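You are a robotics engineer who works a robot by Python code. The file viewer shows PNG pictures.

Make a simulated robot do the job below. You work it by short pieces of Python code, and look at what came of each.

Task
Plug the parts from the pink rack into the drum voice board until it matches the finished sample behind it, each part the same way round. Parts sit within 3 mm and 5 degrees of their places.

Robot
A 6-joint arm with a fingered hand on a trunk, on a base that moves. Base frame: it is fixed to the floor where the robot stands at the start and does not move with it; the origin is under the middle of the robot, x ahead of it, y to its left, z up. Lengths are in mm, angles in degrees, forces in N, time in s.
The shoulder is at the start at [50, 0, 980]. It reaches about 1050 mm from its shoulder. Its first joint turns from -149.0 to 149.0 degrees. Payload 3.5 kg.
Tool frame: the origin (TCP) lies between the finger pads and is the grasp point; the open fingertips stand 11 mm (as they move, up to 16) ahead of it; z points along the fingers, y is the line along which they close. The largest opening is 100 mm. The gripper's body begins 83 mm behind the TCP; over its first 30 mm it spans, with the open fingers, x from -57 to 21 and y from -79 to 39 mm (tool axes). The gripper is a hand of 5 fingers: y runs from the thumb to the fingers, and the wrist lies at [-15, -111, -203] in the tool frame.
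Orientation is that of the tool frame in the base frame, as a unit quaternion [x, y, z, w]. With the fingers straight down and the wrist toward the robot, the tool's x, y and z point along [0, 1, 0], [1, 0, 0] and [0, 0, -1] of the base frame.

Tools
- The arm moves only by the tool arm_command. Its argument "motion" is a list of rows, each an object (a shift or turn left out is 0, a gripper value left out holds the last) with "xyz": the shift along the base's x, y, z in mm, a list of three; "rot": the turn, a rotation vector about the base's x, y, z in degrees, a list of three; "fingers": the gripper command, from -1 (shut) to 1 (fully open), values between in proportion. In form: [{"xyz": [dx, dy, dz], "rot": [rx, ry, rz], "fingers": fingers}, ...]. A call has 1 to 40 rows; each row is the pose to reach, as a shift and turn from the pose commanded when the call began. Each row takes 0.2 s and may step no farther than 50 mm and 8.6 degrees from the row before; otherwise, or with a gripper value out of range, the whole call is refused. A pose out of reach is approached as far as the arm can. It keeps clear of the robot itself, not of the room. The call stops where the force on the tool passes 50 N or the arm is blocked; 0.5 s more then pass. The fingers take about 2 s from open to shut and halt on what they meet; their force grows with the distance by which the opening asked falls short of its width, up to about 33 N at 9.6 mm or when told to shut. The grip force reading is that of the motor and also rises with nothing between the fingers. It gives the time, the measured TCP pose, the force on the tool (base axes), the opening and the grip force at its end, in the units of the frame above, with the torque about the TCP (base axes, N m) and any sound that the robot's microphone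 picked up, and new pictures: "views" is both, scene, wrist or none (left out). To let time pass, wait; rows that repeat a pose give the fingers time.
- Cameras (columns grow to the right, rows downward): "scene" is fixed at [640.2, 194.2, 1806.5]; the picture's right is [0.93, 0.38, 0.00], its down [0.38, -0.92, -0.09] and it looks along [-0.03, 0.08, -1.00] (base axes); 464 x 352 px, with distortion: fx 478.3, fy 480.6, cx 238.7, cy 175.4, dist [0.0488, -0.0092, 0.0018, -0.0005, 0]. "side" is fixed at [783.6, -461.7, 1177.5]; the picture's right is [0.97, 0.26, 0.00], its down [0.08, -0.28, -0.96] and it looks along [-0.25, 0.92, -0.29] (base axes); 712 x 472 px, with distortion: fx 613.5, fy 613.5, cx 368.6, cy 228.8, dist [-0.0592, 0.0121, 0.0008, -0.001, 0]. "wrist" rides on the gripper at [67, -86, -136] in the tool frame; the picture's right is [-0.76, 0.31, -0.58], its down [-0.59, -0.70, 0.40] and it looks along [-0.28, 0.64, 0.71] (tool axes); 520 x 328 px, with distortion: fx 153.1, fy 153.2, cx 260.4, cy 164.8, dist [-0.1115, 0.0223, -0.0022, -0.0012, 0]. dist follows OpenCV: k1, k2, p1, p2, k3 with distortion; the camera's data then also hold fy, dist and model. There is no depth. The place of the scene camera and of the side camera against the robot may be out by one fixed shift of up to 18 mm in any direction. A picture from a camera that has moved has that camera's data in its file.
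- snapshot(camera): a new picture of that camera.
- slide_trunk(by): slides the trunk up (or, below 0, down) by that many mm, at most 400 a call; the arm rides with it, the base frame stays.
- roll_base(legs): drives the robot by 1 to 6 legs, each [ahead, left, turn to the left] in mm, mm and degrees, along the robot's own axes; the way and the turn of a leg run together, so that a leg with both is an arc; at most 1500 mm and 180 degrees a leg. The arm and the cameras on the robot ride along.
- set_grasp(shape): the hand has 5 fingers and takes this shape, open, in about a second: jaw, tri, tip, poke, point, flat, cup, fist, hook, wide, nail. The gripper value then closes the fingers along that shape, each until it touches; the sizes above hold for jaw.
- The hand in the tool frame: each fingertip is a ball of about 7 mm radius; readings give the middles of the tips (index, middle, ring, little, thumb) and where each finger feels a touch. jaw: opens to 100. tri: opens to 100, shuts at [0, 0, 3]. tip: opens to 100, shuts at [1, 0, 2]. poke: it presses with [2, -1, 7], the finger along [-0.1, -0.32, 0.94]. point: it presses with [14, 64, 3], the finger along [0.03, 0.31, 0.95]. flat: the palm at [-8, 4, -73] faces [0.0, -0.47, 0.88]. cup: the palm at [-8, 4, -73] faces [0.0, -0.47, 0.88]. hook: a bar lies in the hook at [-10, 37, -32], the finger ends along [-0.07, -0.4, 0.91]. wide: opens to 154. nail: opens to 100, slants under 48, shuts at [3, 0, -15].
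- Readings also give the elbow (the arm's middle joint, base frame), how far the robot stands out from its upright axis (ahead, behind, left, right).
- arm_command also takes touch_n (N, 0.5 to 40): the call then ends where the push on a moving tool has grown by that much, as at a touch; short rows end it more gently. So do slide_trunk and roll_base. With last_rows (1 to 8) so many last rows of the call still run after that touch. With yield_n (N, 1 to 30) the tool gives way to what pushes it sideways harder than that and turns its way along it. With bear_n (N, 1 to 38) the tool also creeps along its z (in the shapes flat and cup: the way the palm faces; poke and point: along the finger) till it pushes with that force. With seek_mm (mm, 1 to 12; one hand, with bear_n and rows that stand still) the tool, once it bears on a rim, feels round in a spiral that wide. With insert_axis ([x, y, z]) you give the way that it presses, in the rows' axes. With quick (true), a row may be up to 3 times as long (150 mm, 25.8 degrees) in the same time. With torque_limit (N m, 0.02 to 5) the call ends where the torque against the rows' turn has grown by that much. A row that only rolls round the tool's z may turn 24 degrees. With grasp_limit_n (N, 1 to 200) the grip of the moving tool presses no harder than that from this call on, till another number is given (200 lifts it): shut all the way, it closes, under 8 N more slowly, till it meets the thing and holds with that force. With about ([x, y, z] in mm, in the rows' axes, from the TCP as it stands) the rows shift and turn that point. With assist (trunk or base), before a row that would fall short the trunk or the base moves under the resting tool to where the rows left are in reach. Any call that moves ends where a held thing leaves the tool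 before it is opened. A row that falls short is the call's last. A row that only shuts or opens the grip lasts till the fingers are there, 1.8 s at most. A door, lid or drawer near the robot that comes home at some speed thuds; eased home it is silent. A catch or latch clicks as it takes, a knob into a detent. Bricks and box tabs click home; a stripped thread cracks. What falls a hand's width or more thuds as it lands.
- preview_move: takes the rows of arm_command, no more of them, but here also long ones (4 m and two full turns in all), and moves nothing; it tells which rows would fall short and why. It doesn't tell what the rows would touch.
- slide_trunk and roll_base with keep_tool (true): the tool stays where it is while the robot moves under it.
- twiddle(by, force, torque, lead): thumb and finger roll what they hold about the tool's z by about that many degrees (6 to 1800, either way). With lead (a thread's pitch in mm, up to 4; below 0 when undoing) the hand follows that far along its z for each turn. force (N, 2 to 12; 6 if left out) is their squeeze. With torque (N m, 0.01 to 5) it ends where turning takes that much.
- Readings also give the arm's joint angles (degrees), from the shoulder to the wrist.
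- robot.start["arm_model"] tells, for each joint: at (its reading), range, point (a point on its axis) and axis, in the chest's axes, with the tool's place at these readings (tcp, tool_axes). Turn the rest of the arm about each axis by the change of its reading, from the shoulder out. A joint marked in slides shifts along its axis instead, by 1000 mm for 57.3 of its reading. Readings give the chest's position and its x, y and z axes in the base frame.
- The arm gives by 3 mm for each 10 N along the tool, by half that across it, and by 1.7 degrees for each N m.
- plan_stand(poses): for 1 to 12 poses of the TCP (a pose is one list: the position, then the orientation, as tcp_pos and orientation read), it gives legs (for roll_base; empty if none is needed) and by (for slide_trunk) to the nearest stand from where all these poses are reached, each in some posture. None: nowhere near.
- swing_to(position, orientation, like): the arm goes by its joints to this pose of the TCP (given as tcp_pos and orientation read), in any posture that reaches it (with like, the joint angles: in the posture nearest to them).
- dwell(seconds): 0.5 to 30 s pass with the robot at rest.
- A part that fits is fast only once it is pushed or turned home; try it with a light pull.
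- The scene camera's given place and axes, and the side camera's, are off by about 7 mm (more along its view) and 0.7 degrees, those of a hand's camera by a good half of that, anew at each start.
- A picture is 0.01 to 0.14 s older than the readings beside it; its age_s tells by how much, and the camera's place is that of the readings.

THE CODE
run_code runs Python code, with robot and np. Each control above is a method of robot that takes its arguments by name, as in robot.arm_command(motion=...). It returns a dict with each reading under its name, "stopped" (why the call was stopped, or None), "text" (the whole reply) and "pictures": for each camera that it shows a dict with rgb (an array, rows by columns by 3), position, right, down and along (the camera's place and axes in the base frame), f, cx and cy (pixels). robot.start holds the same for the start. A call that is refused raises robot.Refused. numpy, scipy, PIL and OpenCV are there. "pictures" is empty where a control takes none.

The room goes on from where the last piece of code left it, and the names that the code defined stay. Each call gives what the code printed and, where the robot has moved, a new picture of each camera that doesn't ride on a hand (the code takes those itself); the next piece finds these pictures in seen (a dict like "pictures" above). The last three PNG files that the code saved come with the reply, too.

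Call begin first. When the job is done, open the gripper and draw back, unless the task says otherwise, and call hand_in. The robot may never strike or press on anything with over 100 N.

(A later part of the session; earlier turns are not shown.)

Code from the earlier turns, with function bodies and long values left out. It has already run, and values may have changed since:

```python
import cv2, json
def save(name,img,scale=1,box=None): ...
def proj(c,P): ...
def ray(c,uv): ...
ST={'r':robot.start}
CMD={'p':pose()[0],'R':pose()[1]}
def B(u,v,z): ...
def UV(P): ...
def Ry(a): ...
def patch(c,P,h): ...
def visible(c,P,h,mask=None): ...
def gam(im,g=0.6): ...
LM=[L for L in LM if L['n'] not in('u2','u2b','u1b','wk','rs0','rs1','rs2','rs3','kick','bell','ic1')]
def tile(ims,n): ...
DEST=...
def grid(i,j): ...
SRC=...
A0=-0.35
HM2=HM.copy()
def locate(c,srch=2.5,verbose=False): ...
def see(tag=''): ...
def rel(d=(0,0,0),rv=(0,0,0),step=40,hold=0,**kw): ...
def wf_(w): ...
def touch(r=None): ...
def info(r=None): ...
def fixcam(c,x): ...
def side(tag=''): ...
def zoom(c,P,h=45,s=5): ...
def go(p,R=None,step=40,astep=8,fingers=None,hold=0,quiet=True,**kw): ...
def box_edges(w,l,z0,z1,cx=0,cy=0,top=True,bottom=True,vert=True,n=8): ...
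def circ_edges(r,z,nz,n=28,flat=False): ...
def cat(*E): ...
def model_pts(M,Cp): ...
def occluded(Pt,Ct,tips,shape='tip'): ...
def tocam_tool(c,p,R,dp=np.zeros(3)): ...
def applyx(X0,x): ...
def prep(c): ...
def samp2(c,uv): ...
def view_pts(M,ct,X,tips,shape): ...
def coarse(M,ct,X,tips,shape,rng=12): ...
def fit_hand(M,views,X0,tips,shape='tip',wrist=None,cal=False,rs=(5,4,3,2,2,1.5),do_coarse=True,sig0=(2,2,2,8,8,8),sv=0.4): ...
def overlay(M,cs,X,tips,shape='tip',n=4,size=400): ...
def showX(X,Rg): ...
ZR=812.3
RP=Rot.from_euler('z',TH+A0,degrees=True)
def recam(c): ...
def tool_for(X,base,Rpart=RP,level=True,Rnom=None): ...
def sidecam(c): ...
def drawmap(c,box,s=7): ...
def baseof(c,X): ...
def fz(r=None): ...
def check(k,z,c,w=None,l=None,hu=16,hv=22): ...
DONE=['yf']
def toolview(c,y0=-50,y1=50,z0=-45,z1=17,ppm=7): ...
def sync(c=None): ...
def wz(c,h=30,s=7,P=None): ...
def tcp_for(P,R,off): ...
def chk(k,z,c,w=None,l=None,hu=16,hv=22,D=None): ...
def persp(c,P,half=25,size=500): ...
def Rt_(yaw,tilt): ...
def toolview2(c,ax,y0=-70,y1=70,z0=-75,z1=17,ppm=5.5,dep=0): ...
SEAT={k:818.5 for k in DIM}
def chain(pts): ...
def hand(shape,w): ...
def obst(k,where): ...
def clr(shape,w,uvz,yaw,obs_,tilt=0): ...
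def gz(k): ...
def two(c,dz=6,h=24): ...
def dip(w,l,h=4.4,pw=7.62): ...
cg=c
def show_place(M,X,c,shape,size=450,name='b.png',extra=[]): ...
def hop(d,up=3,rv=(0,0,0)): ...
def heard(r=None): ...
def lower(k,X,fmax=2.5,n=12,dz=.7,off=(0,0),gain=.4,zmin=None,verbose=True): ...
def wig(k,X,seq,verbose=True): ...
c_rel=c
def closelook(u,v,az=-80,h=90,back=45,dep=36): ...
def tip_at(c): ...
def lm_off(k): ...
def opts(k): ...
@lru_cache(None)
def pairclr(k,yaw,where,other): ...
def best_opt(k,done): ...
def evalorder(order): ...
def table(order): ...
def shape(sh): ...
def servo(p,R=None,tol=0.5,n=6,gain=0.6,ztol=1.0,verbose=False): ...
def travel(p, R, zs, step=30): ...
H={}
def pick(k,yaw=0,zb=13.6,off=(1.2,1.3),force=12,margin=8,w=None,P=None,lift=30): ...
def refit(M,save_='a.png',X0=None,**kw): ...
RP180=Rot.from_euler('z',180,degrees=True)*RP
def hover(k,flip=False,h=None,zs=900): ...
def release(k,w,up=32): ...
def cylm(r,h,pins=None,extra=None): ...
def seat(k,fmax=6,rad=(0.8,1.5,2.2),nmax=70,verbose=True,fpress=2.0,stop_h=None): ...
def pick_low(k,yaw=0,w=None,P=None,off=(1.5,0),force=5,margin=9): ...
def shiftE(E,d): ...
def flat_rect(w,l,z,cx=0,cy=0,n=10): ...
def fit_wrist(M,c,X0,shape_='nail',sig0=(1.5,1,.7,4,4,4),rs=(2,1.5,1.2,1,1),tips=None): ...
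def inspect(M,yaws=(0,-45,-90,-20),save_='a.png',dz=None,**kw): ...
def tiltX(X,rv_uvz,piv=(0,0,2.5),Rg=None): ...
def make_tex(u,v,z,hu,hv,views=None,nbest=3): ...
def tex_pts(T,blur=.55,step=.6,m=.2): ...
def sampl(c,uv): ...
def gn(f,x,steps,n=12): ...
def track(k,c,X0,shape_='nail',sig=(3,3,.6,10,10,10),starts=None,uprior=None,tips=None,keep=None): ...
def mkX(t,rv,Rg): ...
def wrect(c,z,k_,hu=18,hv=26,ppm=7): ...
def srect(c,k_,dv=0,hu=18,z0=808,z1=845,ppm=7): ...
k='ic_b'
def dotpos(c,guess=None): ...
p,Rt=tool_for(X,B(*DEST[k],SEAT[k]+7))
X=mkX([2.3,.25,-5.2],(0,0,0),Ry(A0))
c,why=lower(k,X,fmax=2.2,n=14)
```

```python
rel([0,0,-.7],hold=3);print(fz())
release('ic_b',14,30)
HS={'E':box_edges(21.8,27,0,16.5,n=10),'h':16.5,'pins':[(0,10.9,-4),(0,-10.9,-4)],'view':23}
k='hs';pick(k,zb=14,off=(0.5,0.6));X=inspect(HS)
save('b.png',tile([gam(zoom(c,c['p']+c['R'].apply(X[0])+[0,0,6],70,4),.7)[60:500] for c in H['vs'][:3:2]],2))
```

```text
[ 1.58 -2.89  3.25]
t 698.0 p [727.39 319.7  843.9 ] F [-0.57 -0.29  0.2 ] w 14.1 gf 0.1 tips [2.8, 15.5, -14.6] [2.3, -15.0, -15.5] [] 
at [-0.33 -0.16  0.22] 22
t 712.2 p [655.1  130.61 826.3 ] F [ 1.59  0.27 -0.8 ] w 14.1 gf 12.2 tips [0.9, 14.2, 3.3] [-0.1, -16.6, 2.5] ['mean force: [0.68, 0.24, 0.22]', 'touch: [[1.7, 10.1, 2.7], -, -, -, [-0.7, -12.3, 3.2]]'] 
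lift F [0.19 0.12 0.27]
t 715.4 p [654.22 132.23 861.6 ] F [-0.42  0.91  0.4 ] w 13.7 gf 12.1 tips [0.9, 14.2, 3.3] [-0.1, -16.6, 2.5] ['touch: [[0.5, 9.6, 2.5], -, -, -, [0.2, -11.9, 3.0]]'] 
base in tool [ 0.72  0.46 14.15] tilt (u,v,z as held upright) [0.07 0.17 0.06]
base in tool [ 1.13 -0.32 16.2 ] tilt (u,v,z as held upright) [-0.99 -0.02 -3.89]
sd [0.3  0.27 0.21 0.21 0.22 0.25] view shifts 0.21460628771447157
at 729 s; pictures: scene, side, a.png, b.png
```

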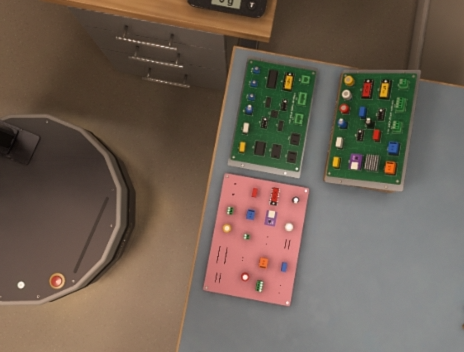

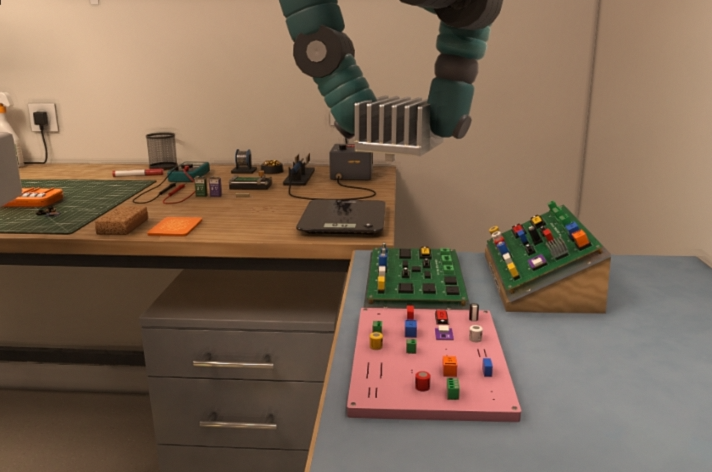

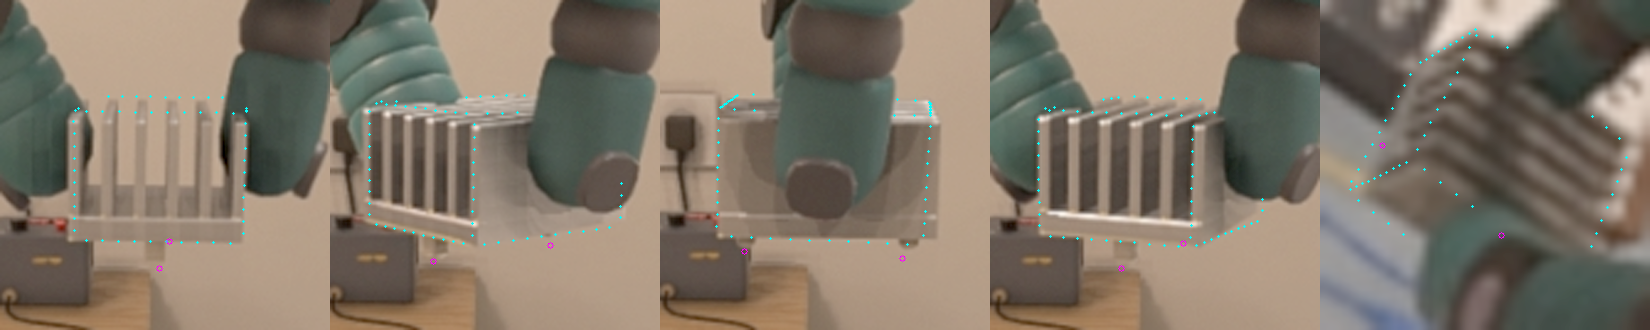

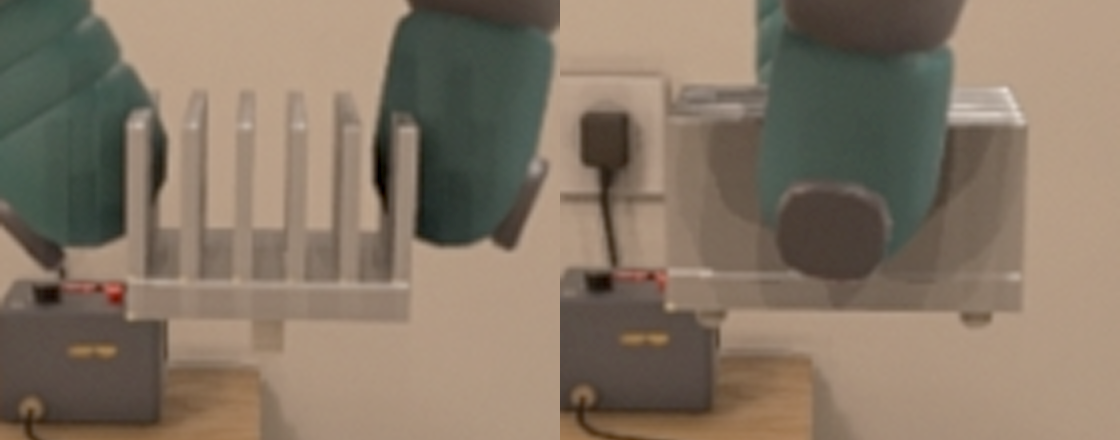

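```python
HS={'E':box_edges(22.2,28,0,15.7,n=10),'h':15.7,'pins':[(0,10.9,-3),(0,-10.9,-3)],'view':23}
X=refit(HS,X0=(H['X0'][0]+[.8,-.8,1.5],H['X0'][1]))
c=hover(k);c,ok=seat(k)
if ok: release(k,29,32)
else: show_place(HS,H['X'],c,'tip')
```

```text
base in tool [ 0.72  0.46 14.15] tilt (u,v,z as held upright) [0.07 0.17 0.06]
base in tool [ 0.74 -1.61 15.98] tilt (u,v,z as held upright) [-0.68  0.93  0.12]
sd [0.3  0.27 0.2  0.21 0.15 0.25] view shifts 0.5139085410006886
hover [ 0.02 -0.16  6.04] 29 F [-0.25 -0.06  0.2 ]
   >> heard: snap
in [-0.74 -0.43 -1.27] F [-0.16  0.32  0.31]
in [-0.89 -0.44 -1.51] F [ 0.73 -0.03  2.49]
in [-0.9  -0.38 -1.8 ] F [-0.31  1.08  5.14]
steps 15 blocked at 0.9863978517668102 seated [-0.9  -0.38 -1.8 ] [-0.31  1.08  5.14]
t 759.9 p [727.01 222.39 864.5 ] F [-0.37  0.18  0.2 ] w 28.4 gf 0.1 tips [-0.3, 22.1, 3.6] [0.1, -22.1, 3.2] []
at 760 s; pictures: scene, side, a.png
```

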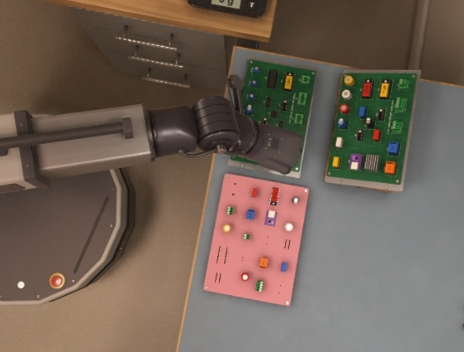

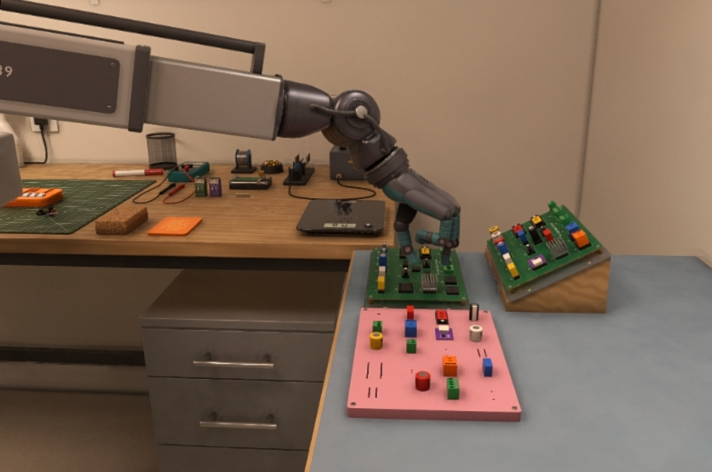

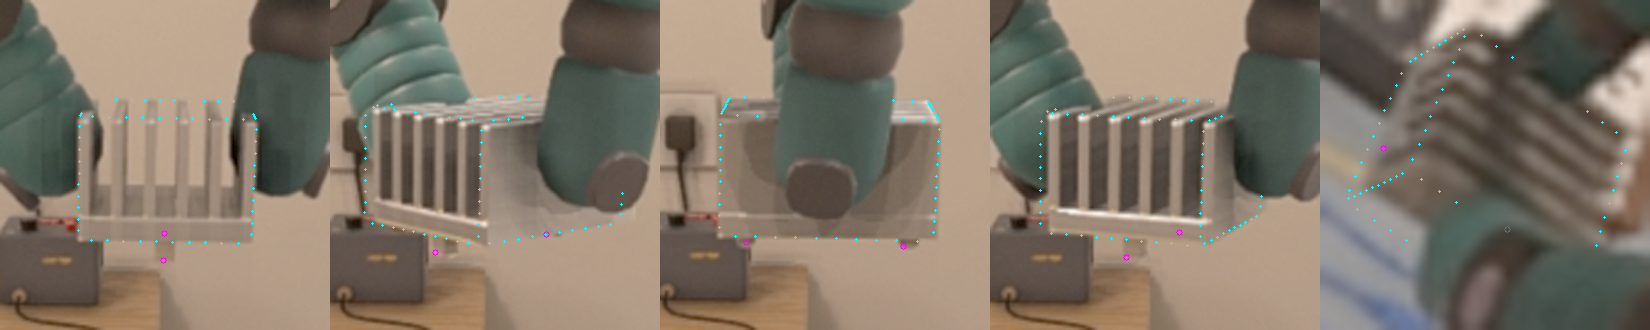

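```python
def refit(M,save_='a.png',X0=None,**kw):
    vs=H['vs'];X,x,cs,sd=fit_hand(M,vs,(H['X0'][0]+[0,0,.8],H['X0'][1]) if X0 is None else X0,H['tips'],ST['r']['shape'],wrist=None,**kw)
    Rg=Ry(A0+H['yaw']);showX(H['X0'],Rg);showX(X,Rg);print('sd',sd,'view shifts',np.abs(x[6:-3]).max())
    w=vs[0]['w'];save(save_,overlay(M,cs+[tocam_tool(w,w['p'],w['R'])],X,H['tips'],ST['r']['shape'],n=len(cs)+1,size=330))
    t=X[0].copy();t[2]=.5*(t[2]-1.1)+.5*H['X0'][0][2] if abs(t[2]-1.1-H['X0'][0][2])<1.5 else t[2]-1.1
    H['X']=(t,X[1]);return X
REL={'E':box_edges(15.2,19.8,0,15,n=10),'h':15,'pins':[(-5,-7.25,-3.8),(5,-7.25,-3.8),(-2.5,5.1,-3.8),(2.5,5.1,-3.8)],'view':20}
k='orel';pick(k,yaw=-90,zb=13.8,off=(0.6,0.4));X=inspect(REL)
```

```text
at [ 0.29 -0.   -0.09] 4
t 772.0 p [738.03  -2.52 826.4 ] F [0.93 0.52 1.1 ] w 20.5 gf 11.7 tips [-0.1, 16.0, 3.3] [0.4, -14.7, 2.3] ['mean force: [-0.01, 0.57, 0.25]', 'touch: [[0.0, 11.8, 3.6], -, -, -, [0.1, -7.8, 2.8]]'] 
lift F [-0.21  0.19 -0.18]
t 775.3 p [738.78  -3.81 862.5 ] F [-0.77 -0.24  0.1 ] w 20.4 gf 11.2 tips [-0.1, 16.0, 3.3] [0.4, -14.7, 2.3] ['touch: [[-0.1, 12.1, 2.9], -, -, -, [0.4, -8.1, 2.6]]'] 
base in tool [ 0.18  0.22 13.62] tilt (u,v,z as held upright) [0.04 0.15 0.09]
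base in tool [-0.97 -0.03 14.67] tilt (u,v,z as held upright) [3.87 0.57 1.06]
sd [0.28 0.27 0.21 0.23 0.22 0.31] view shifts 0.8390558770773129
at 789 s; pictures: scene, side, a.png
```

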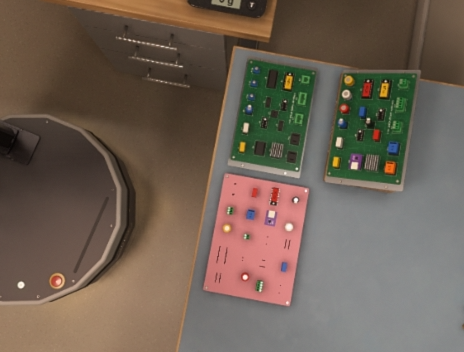

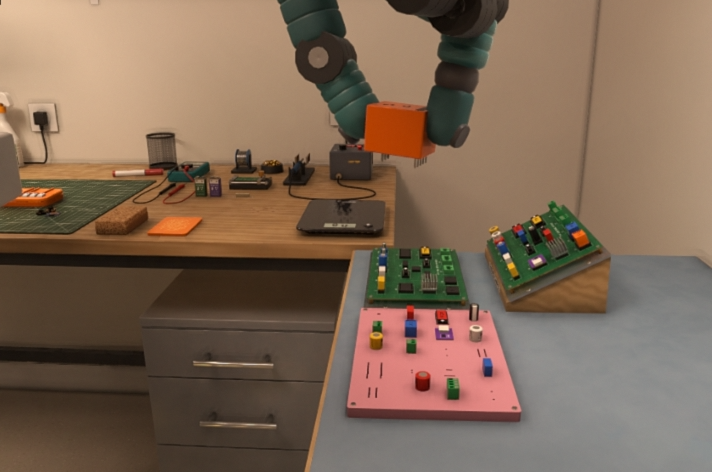

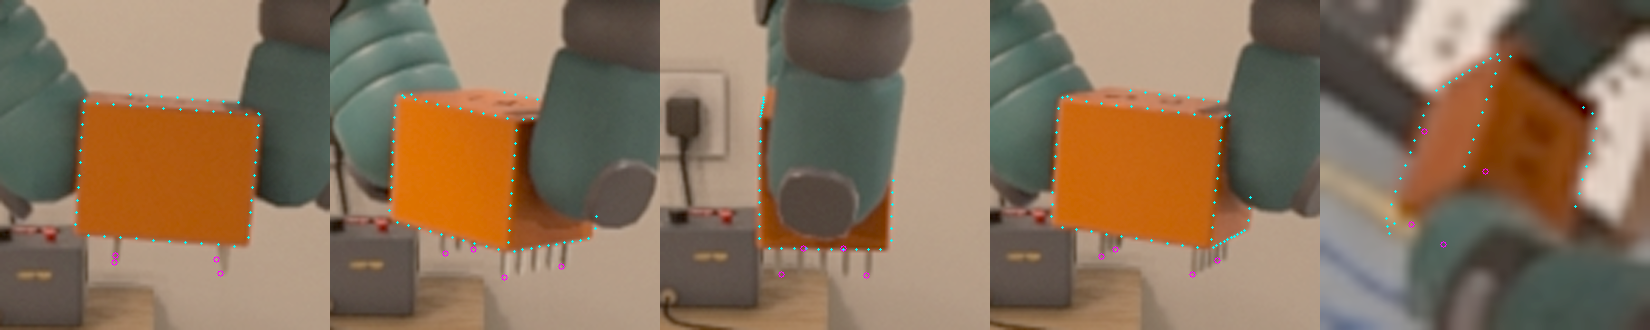

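```python
c=hover(k,flip=True);print(ST['r']['joint angles'],UV((c['R']*Ry(A0).inv()).as_rotvec(degrees=True)));c,ok=seat(k)
if ok: release(k,27,32)
else: show_place(REL,H['X'],c,'tip')
```

```text
hover [-0.09 -0.45  6.2 ] 11 F [-0.03  0.31 -0.1 ]
[-20.1, 78.7, 0.0, 15.3, 41.7, -75.9, -90.2] [ 3.28 -2.54 89.05]
   >> heard: snap
in [ 2.28 -1.7   0.21] F [-0.44  0.81  0.62]
in [ 2.62 -1.79 -0.2 ] F [-1.15  0.61  1.59]
in [ 1.97 -1.97 -0.14] F [-2.58  0.94  1.98]
steps 38 blocked at 2.834875334993285 seated [ 2.08 -1.82 -0.28] [-2.67  0.54  3.51]
t 840.2 p [763.   214.71 862.5 ] F [-0.19  0.55  0.3 ] w 31.4 gf 0.2 tips [0.3, 19.9, 2.6] [0.1, -20.3, 2.7] []
at 840 s; pictures: scene, side
```

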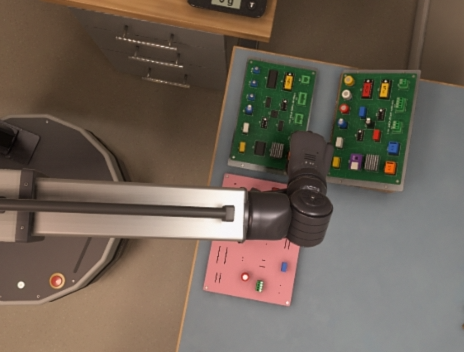

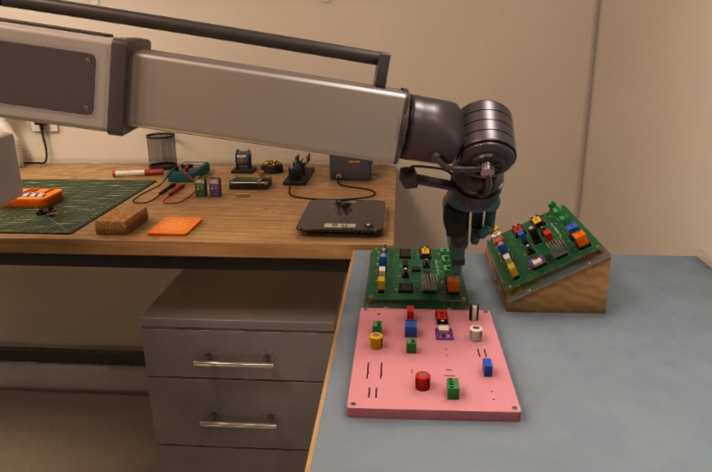

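```python
def wrist_xy(M,ws,X,shape_='tip',rng=3.5,show=False):
    g=np.arange(-rng,rng+.01,.25);D=np.stack(np.meshgrid(g,g),-1).reshape(-1,2);S=0
    for c in ws:
        prep(c);ct=tocam_tool(c,c['p'],c['R']);P,uv,n,sil=view_pts(M,ct,X,c['tips'],shape_)
        o=X[0]+X[1].apply([0,0,M['h']/2]);q=proj(ct,[o,o+[1,0,0],o+[0,1,0]]);J=np.array([q[1]-q[0],q[2]-q[0]])
        Q=uv[None]+(D@J)[:,None];gr=np.linalg.norm(samp2(ct,Q+n*.7)-samp2(ct,Q-n*.7),axis=-1)
        S=S+(np.minimum(gr,30)*np.where(sil,1,.7)).mean(1)
    S=cv2.GaussianBlur(S.reshape(len(g),-1),(0,0),1).ravel()*(1-.1*(D**2).sum(1)/rng**2)
    return D[S.argmax()]
ws=[v_['w'] for v_ in H['vs']]
print(H['X'][0],[wrist_xy(REL,[w],H['X']) for w in ws],wrist_xy(REL,ws,H['X']),'at seat',wrist_xy(REL,[c],H['X']))
d=wrist_xy(REL,ws,H['X']);X2=(H['X'][0]+[*d,0],H['X'][1])
save('a.png',overlay(REL,[tocam_tool(w,w['p'],w['R']) for w in ws+[c]],X2,None,n=5,size=330))
```

```text
[-0.97 -0.03 13.59] [array([-0.25,  0.25]), array([0. , 1.5]), array([0.25, 1.  ]), array([0.25, 0.5 ])] [0.25 0.75] at seat [1.75 0.75]
at 840 s; pictures: a.png
```

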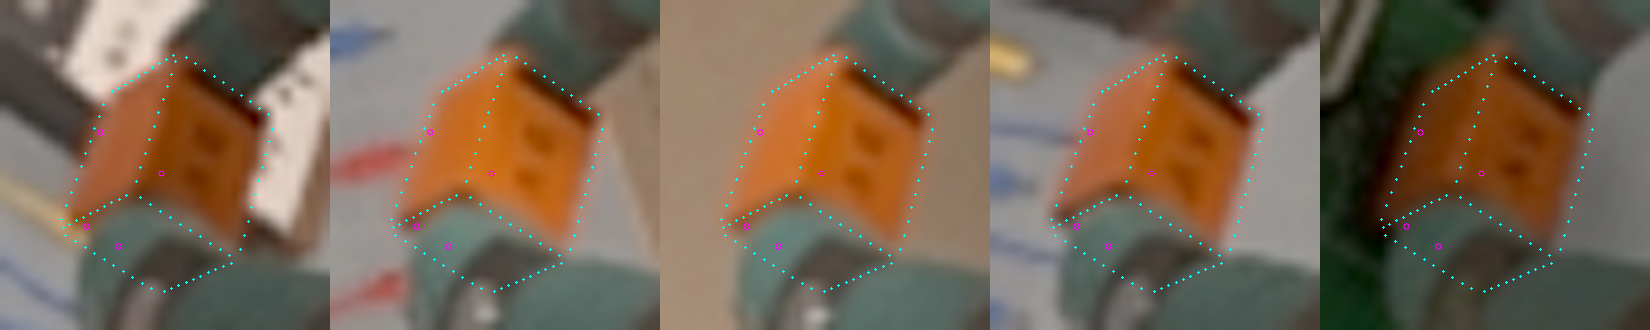

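```python
def hover(k,M=None,flip=False,h=None,zs=900,Rp=None):
    X=H['X'];h=(6.3 if h is None else h);Rp=(RP180 if flip else RP) if Rp is None else Rp
    p,R=tool_for(X,B(*DEST[k],SEAT[k]+h),Rp)
    if CMD['p'][2]>1050: go(B(690,-50,1000),Ry(A0),step=35,astep=7)
    travel(p+[0,0,22],R,zs);ws=[see()];go(p+[0,0,3],R,step=5,hold=1)
    c=servo(p+[0,0,3],R,tol=.6,n=3);ws.append(c)
    if M is not None:
        d=wrist_xy(M,ws+[v_['w'] for v_ in H.get('vs',[])[-2:]],X);print('wrist corr',d,[wrist_xy(M,[w],X) for w in ws],'touch',ST['r'].get('touch'))
        d=np.clip(d*.8+.2,-1.8,2);X=(X[0]+[*d,0],X[1]);H['X']=X;p,R=tool_for(X,B(*DEST[k],SEAT[k]+h),Rp)
    sync(c);go(p,R,hold=2);c=servo(p,R,tol=.45,n=6,gain=.5)
    print('hover',baseof(c,X)-[*DEST[k],SEAT[k]],c['nobs'],'F',fz());H['R']=R;return c
def term(n): return {'E':box_edges(12,5.08*n,0,14.3,n=10),'h':10,'pins':[(a*3,b*(2.54*n-.7),-5) for a in(-1,1) for b in(-1,1)],'view':20}
k='t4';pick(k,yaw=-90,zb=13.6,off=(0.6,1.2));X=inspect(term(4))
save('b.png',tile([gam(zoom(c,c['p']+c['R'].apply(X[0]),50,4),.7) for c in H['vs']],4))
```

```text
at [0.4  0.79 0.04] 1
t 857.6 p [737.46 -45.88 826.1 ] F [-1.28  0.69 -0.4 ] w 20.1 gf 12.3 tips [1.6, 18.1, 4.0] [-0.4, -12.6, 1.6] ['mean force: [0.02, 0.09, -0.17]', 'touch: [[1.7, 13.7, 3.9], -, -, -, [0.0, -6.7, 2.5]]'] 
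lift F [-0.01 -0.27  0.09]
t 860.9 p [738.48 -46.82 862.2 ] F [-0.71  0.05 -0.8 ] w 20.3 gf 11.7 tips [1.6, 18.1, 4.0] [1.1, -11.8, 1.6] ['touch: [[1.2, 13.4, 2.7], -, -, -, [1.0, -7.0, 2.3]]'] 
base in tool [ 0.15  2.12 13.64] tilt (u,v,z as held upright) [-0.05  0.15 -0.03]
base in tool [ 0.69  1.4  15.14] tilt (u,v,z as held upright) [-0.78  4.02  0.48]
sd [0.31 0.28 0.21 0.32 0.41 0.41] view shifts 0.40625437447553103
at 875 s; pictures: scene, side, a.png, b.png
```

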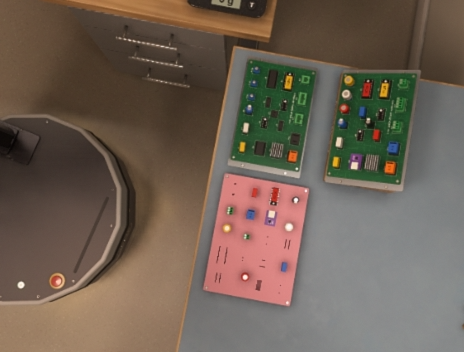

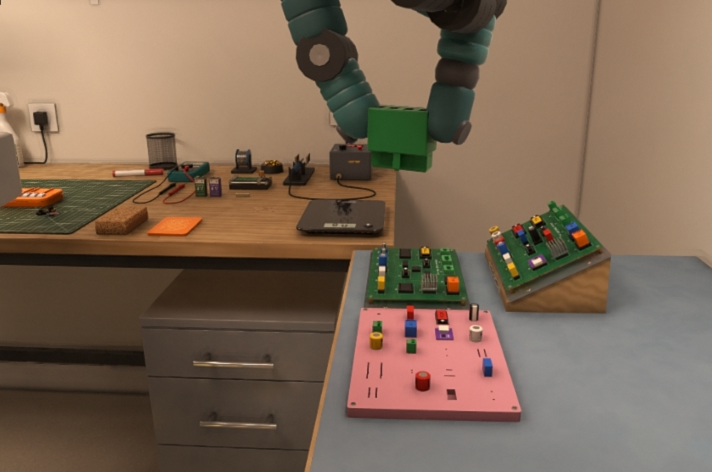

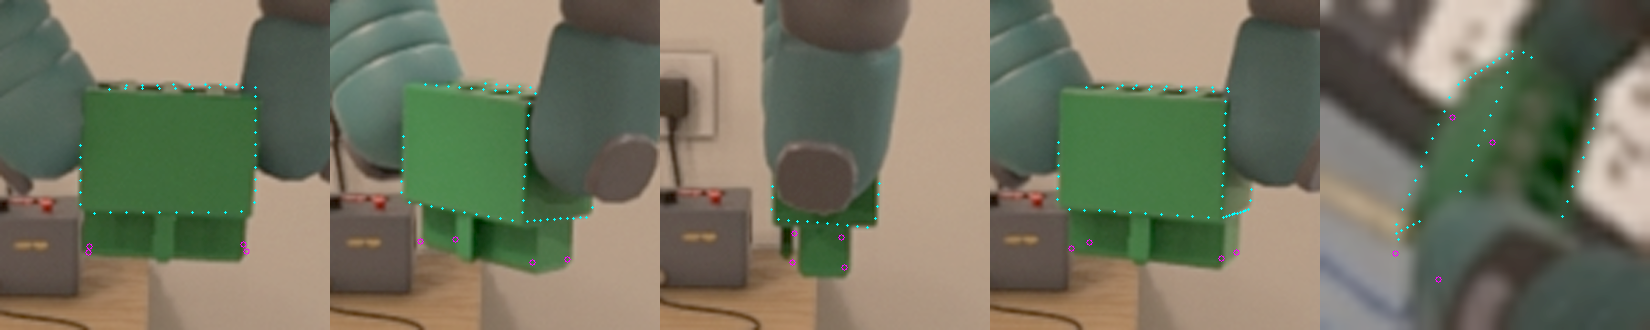

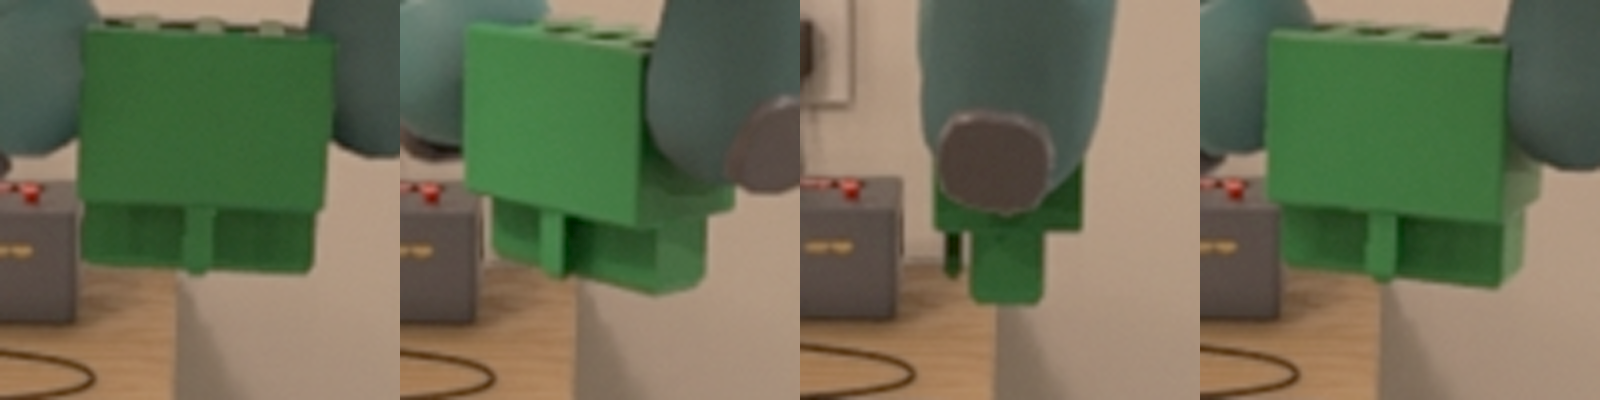

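```python
def term(n): return {'E':cat(box_edges(12,5.08*n,0,14.3,n=10),box_edges(6,5.08*n-1.1,-6,-1,top=False,n=8)),'occ':[((-6,-2.54*n,0),(6,2.54*n,14.3)),((-3,-2.54*n+.55,-6),(3,2.54*n-.55,0))],'h':9,'view':20}
X=refit(term(4),X0=(H['X0'][0]+[.3,-.3,1.4],H['X0'][1]))
c=hover(k,term(4),flip=True,h=8.5);c,ok=seat(k)
if ok: release(k,27,32)
else: show_place(term(4),H['X'],c,'tip')
```

```text
base in tool [ 0.15  2.12 13.64] tilt (u,v,z as held upright) [-0.05  0.15 -0.03]
base in tool [ 0.69  1.3  15.02] tilt (u,v,z as held upright) [1.43 0.42 2.36]
sd [0.29 0.26 0.21 0.22 0.33 0.27] view shifts 0.5146074495241846
wrist corr [0.25 0.  ] [array([ 0.75, -0.75]), array([-0.25,  0.5 ])] touch [[1.1, 12.9, 2.9], None, None, None, [-0.8, -8.1, 2.8]]
hover [-0.7   0.49  7.77] 20 F [-0.18 -0.11 -0.24]
   >> heard: snap
in [-0.14 -0.15  0.12] F [ 0.13 -0.66  0.34]
in [-0.22 -0.29 -0.15] F [ 0.05 -0.52  1.34]
in [-0.21 -0.45 -0.4 ] F [-0.01 -0.29  2.83]
steps 14 blocked at None seated [-0.27 -0.49 -0.67] [ 0.71 -0.82  5.  ]
t 910.1 p [764.15 337.85 864.8 ] F [-0.5 -0.4 -0.7] w 24.5 gf 0.0 tips [0.0, 20.6, 4.0] [0.7, -20.4, 2.7] []
at 910 s; pictures: scene, side, a.png
```

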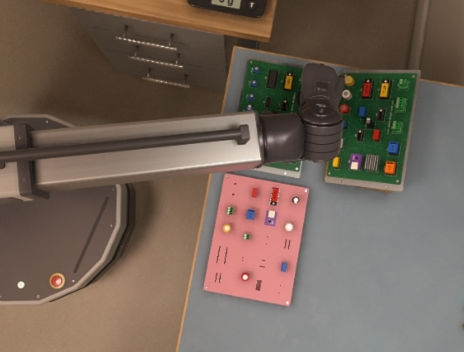

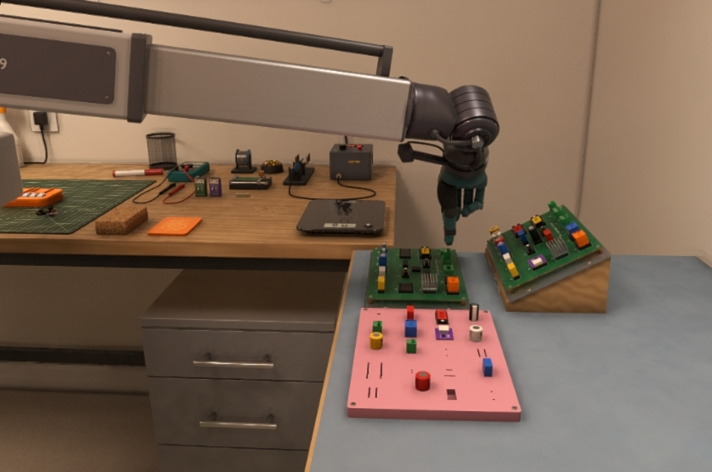

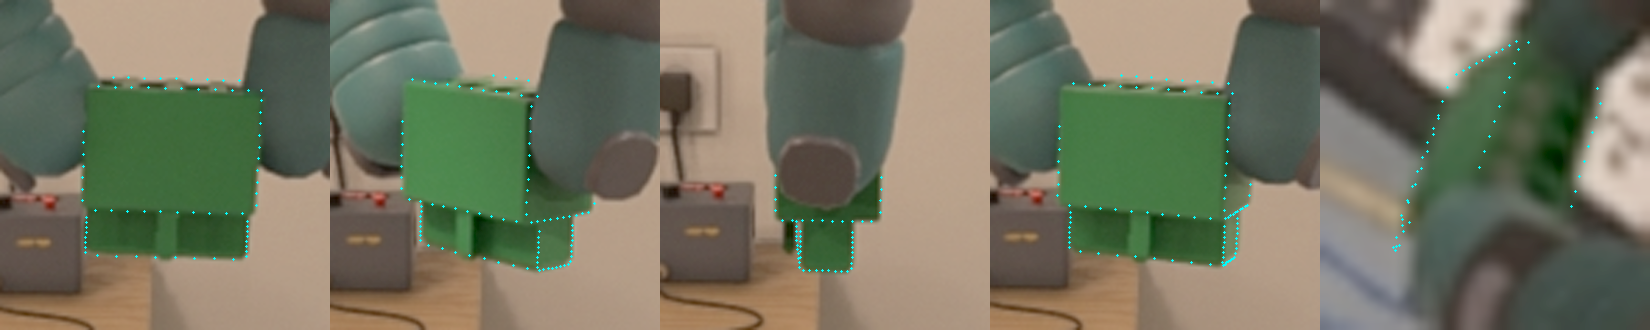

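```python
def add_holes(c,items):
    for n,u,v,h in items:
        P=B(u,v,ZR)
        if visible(c,P,h,HM2) and not any(L['n']==n for L in LM):
            LM.append({'n':n,'P':P,'h':h,'on':True,'tpl':patch(c,P,h)[0]});print(n,end=' ')
def hole_items():
    it=[]
    for k in DONE:
        if k in('rk','wk','yk'): continue
        u,v=SRC[k]
        if k in('bell','kick','dac'): it+=[('h'+k+'a',u,v+13,11),('h'+k+'b',u,v-13,11)]
        else: it.append(('h'+k,u,v,14 if k=='hs' else 6 if k in('bc','kc') else 12))
    return it
travel(B(720,-95,900),Ry(A0),900);c=see();print(c['nobs'],c['sd']);add_holes(c,hole_items())
k='t3';pick(k,zb=13.6,off=(0.6,1.2));X=inspect(term(3))
```

```text
12 [0.16 0.15 0.27]
hyf hic_a hwf hbc hbella hbellb hic_b horel ht4 at [ 0.39 -0.05 -0.26] 15
t 929.3 p [653.82  86.38 825.6 ] F [-0.21  0.45  0.6 ] w 10.1 gf 12.5 tips [1.9, 11.2, 3.4] [0.1, -9.3, 2.2] ['mean force: [-0.01, 0.23, 0.1]', 'touch: [[0.5, 6.4, 1.7], -, -, -, [0.2, -5.1, 3.3]]'] 
lift F [-0.31  0.25 -0.47]
t 932.5 p [654.72  87.21 861.1 ] F [ 0.98 -0.21  0.2 ] w 10.0 gf 11.8 tips [1.9, 11.2, 3.4] [0.1, -9.3, 2.2] ['touch: [[1.2, 6.5, 1.6], -, -, -, [0.3, -5.2, 2.2]]'] 
base in tool [ 0.72  1.28 13.78] tilt (u,v,z as held upright) [ 0.33 -0.17  0.22]
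base in tool [ 0.76  0.29 15.12] tilt (u,v,z as held upright) [-0.83 -1.34  2.61]
sd [0.29 0.26 0.21 0.24 0.18 0.22] view shifts 0.5162510511993585
at 945 s; pictures: scene, side, a.png
```

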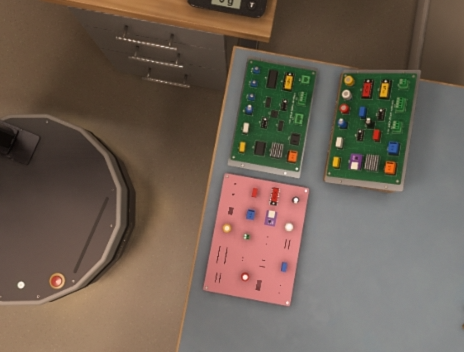

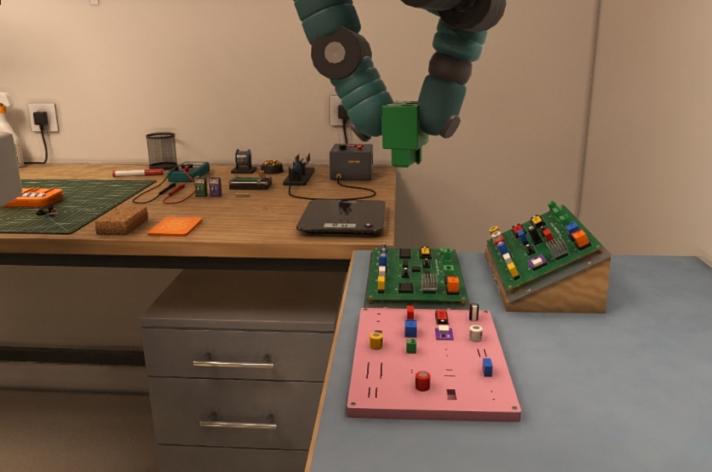

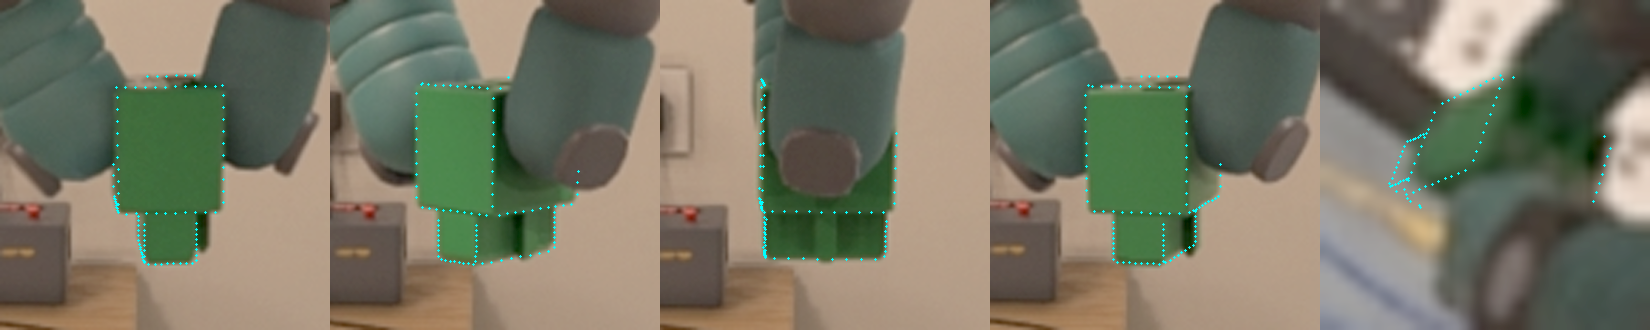

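```python
c=hover(k,term(3),h=8.5);c,ok=seat(k)
if ok:
    release(k,19,32)
    REL2=dict(REL,pins=[(-5,7.5,-3.8),(5,7.5,-3.8),(-2.5,-5,-3.8),(2.5,-5,-3.8)])
    k='brel';pick(k,zb=13.8,off=(0.6,1.0));X=inspect(REL2)
else: show_place(term(3),H['X'],c,'tip')
```

```text
wrist corr [0.   1.25] [array([-0.5 , -0.75]), array([-0.5 ,  1.25])] touch [[1.8, 7.5, 2.6], None, None, None, [-0.1, -4.9, 2.9]]
hover [ 0.24 -0.35  7.98] 19 F [-0.11 -0.13  0.18]
   >> heard: snap
in [ 0.5  -0.52 -0.53] F [0.26 0.11 0.29]
in [ 0.13  0.36 -0.66] F [ 0.33 -0.12 -0.03]
in [ 0.47  0.12 -0.82] F [-0.85  1.14  1.91]
steps 14 blocked at None seated [ 0.41  0.18 -1.  ] [ 0.92 -0.    3.28]
t 976.3 p [760.08 295.35 865.8 ] F [ 0.55  0.19 -0.2 ] w 18.3 gf 0.1 tips [0.6, 15.4, 2.6] [-0.3, -17.5, 3.0] [] 
at [ 0.03 -0.1   0.08] 20
t 988.5 p [695.73  86.22 825.4 ] F [ 0.11  1.   -0.7 ] w 20.1 gf 11.8 tips [1.4, 15.5, 3.0] [-0.4, -10.0, 1.7] ['mean force: [0.03, 0.11, 0.13]', 'touch: [[0.6, 9.8, 2.5], -, -, -, [0.8, -4.9, 2.4]]'] 
lift F [0.29 0.21 0.19]
t 992.0 p [695.26  85.92 861.5 ] F [ 0.78 -0.17 -0.2 ] w 20.1 gf 12.3 tips [1.4, 15.5, 3.0] [-0.4, -10.0, 1.7] ['touch: [[1.1, 10.1, 2.8], -, -, -, [1.1, -6.0, 1.7]]'] 
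base in tool [ 0.69  1.21 13.79] tilt (u,v,z as held upright) [ 0.07 -0.05  0.04]
base in tool [ 1.25  0.71 14.4 ] tilt (u,v,z as held upright) [0.63 3.79 0.01]
sd [0.29 0.26 0.2  0.26 0.18 0.32] view shifts 0.3567030671803713
at 1004 s; pictures: scene, side, a.png
```

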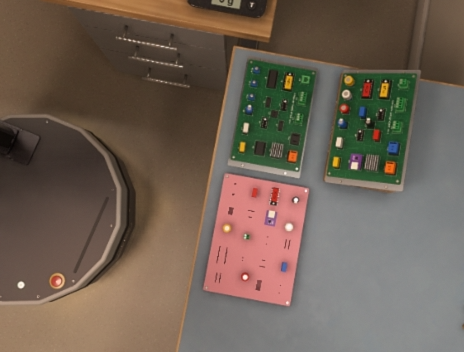

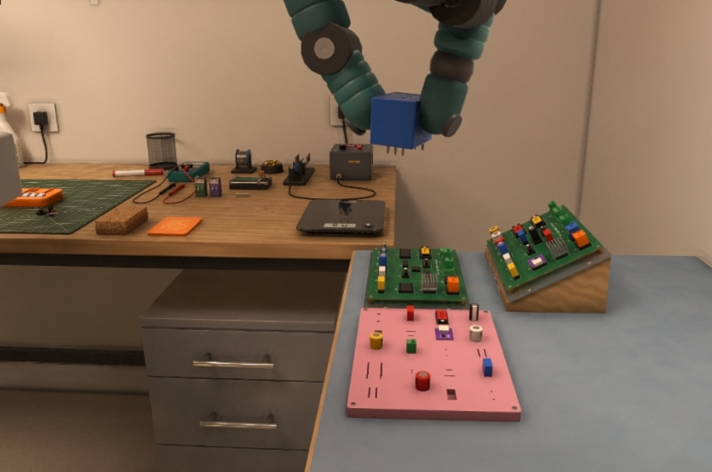

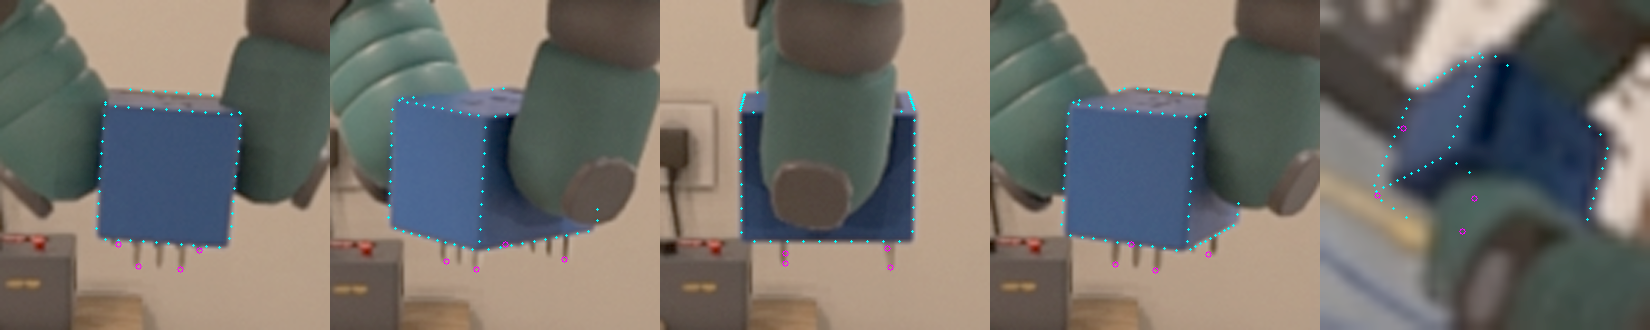

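```python
c=hover(k,REL2);c,ok=seat(k)
if ok:
    release(k,22,32)
    KNOB=cylm(8,16)
    travel(B(700,-20,900),Ry(A0),900);c=see();save('c.png',np.hstack([chk(q,828.3,c,16,16) for q in('yk','wk')]))
    k='yk';pick(k,zb=13.8,off=(0.6,1.0));X=inspect(KNOB,sig0=(2,2,2,8,8,.01))
else: show_place(REL2,H['X'],c,'tip')
```

```text
wrist corr [-0.25  1.  ] [array([-0.25,  1.5 ]), array([-0.5 ,  0.25])] touch [[1.1, 8.8, 3.3], None, None, None, [-0.4, -6.1, 2.6]]
hover [-0.35 -0.38  5.64] 20 F [ 0.06 -0.16 -0.47]
   >> heard: snap
in [0.23 0.1  0.71] F [-0.18 -0.3   0.28]
in [ 0.12 -0.05  0.19] F [ 0.01 -0.54  1.5 ]
in [ 0.49 -0.15  0.02] F [-0.77 -1.51  2.78]
steps 10 blocked at None seated [ 0.23  0.02 -0.7 ] [ 0.19 -0.44  4.51]
t 1031.0 p [759.73 254.91 862.1 ] F [ 0.18  0.37 -0.7 ] w 28.1 gf 0.1 tips [0.0, 16.3, 2.5] [0.3, -18.5, 1.9] [] 
at [-0.17 -0.39 -0.25] 11
t 1046.4 p [654.1   51.23 826.  ] F [-0.04 -0.2   0.1 ] w 16.0 gf 11.6 tips [0.0, 16.2, 3.3] [0.0, -9.4, 1.9] ['mean force: [0.0, -0.09, 0.16]', 'touch: [[1.5, 12.3, 2.0], -, -, -, [1.2, -3.0, 1.4]]'] 
lift F [0.36 0.15 0.16]
t 1049.6 p [652.36  51.71 862.1 ] F [-0.7   0.56  0.4 ] w 16.1 gf 11.8 tips [0.0, 16.2, 3.3] [0.0, -9.4, 1.9] ['touch: [[1.1, 12.2, 2.3], -, -, -, [0.9, -2.9, 2.4]]'] 
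base in tool [ 0.97  1.16 13.56] tilt (u,v,z as held upright) [-0.1   0.01 -0.19]
base in tool [ 0.18  4.12 13.38] tilt (u,v,z as held upright) [-2.93  0.27 -0.19]
sd [0.33 0.29 0.21 0.38 0.37 0.01] view shifts 0.46150673579283197
at 1061 s; pictures: scene, side, c.png, a.png
```

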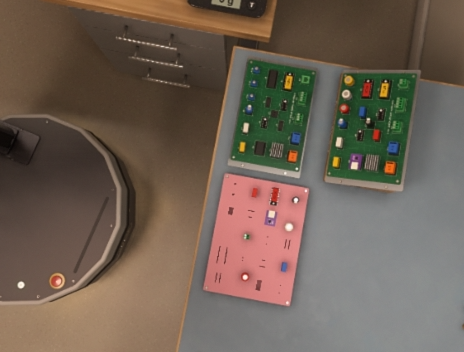

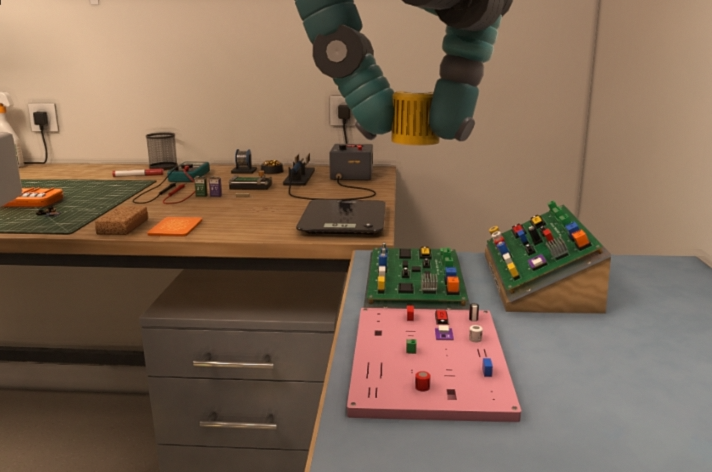

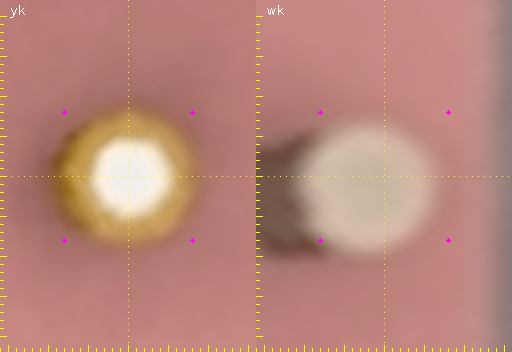

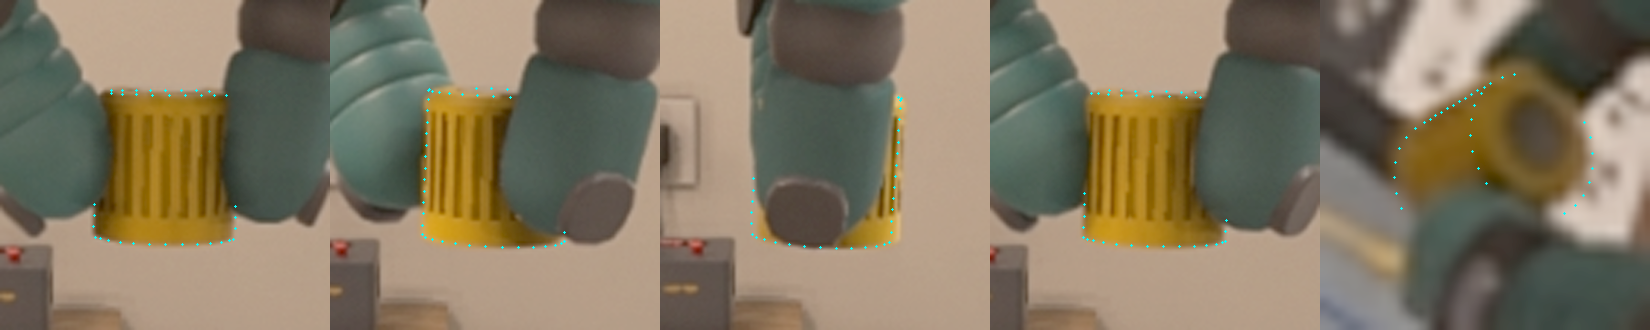

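```python
def seat(k,fmax=6,rad=(0.8,1.5,2.2),nmax=70,verbose=3,fpress=2.0,hin=0.9,zmin=-4):
    X=H['X'];D=np.array([*DEST[k],SEAT[k]]);off=np.zeros(2);c=see();pat=[]
    for r_ in rad:
        n=max(6,int(2*np.pi*r_/.75));pat+=[r_*np.array([np.cos(a),np.sin(a)]) for a in np.pi+np.linspace(0,2*np.pi,n,endpoint=False)]
    ip=0;hblock=None;F=np.zeros(3);log=[];inside=False
    for i in range(nmax):
        b=baseof(c,X)-D
        if inside: d=np.r_[np.clip(F[:2]*.22,-.6,.6)*(np.abs(F[:2])>.8),-.7 if F[2]<fmax else 0]
        elif hblock is None: d=np.r_[(off-b[:2])*.4,-.7]
        else:
            if ip>=len(pat): break
            off=pat[ip];ip+=1;d=np.r_[np.clip((off-b[:2])*.7,-.9,.9),np.clip((F[2]-fpress)*.25,-.5,.4)]
        r=rel(B(*d),hold=3);c=see();b=baseof(c,X)-D;F=fz();log.append('%s %s F %s'%('in' if inside else 'go' if hblock is None else 'seek',b,F))
        if r['stopped']: print('\n'.join(log));return c,False
        if heard():
            for j in range(3):
                if fz()[2]>3.2: break
                r=rel([0,0,-.7],hold=3)
            c=see()
            print('\n'.join(log[-verbose:]))
            print('steps',i+1,'blocked at',hblock,'seated',baseof(c,X)-D,fz());return c,True
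        if not inside:
            if hblock is None:
                if F[2]>1.6 and b[2]>hin: hblock=b[2]
                elif b[2]<hin: inside=True
            elif b[2]<hblock-1.1 and F[2]<1.6: inside=True
        elif F[2]>fmax or b[2]<zmin: break
    print('\n'.join(log[-14:]));print('NOT seated; blocked at',hblock,'inside',inside);return c,False
H['X']=mkX([1.0,4.3,13.0],(-.5,.3,0),Ry(A0))
c=hover(k,KNOB,h=12);c,ok=seat(k,hin=7,verbose=20)
if ok: release(k,23,36)
else: show_place(KNOB,H['X'],c,'tip')
```

```text
wrist corr [0.5  0.25] [array([0.5 , 0.75]), array([0.25, 0.5 ])] touch [[1.1, 12.3, 1.9], None, None, None, [0.7, -2.7, 1.4]]
hover [-0.68 -0.23 12.51] 1 F [ 0.03 -0.06  0.42]
   >> heard: snap
go [0.65 0.13 8.9 ] F [0.24 0.26 0.2 ]
go [0.45 0.79 8.64] F [-0.22  0.1  -0.41]
go [0.16 0.76 8.45] F [ 0.26 -0.3   0.37]
go [0.05 0.07 7.02] F [ 1.06 -0.12  1.89]
seek [-1.03 -1.4   6.87] F [0.99 0.15 1.21]
seek [-0.26 -0.51  7.03] F [0.45 0.37 0.51]
seek [-0.1  -0.23  6.48] F [-0.2  -0.09  0.08]
seek [0.89 0.63 5.75] F [-0.81 -0.21  0.34]
in [0.94 0.62 5.75] F [-0.72 -0.1   0.55]
in [1.46 0.05 4.47] F [-1.6  -0.7   0.44]
in [-0.13 -0.11  3.86] F [-0.39 -0.47  0.17]
in [-0.12 -0.06  3.86] F [-0.33 -0.28 -0.11]
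in [ 0.06 -0.49  2.32] F [ 0.4  -0.68  0.19]
in [-0.01 -0.54  2.22] F [ 0.44 -0.94 -0.07]
in [-0.26 -0.62  2.03] F [ 0.3  -0.81  0.28]
in [0.14 0.3  0.39] F [-0.29 -0.76  0.66]
in [-0.1  -0.55  0.38] F [ 0.49  0.24 -0.13]
in [-0.22 -0.52  0.14] F [1.4  0.18 0.5 ]
in [ 0.17 -0.19 -1.19] F [0.51 0.27 0.43]
in [-0.48  0.21 -2.34] F [1.46 0.1  2.44]
steps 24 blocked at 7.020869826265766 seated [ 0.79 -0.54 -2.62] [-0.43  0.14  3.41]
t 1105.9 p [653.17 381.48 866.7 ] F [ 0.11  0.49 -0.3 ] w 28.2 gf 0.0 tips [0.5, 18.9, 3.7] [0.1, -18.4, 1.4] []
at 1106 s; pictures: scene, side
```

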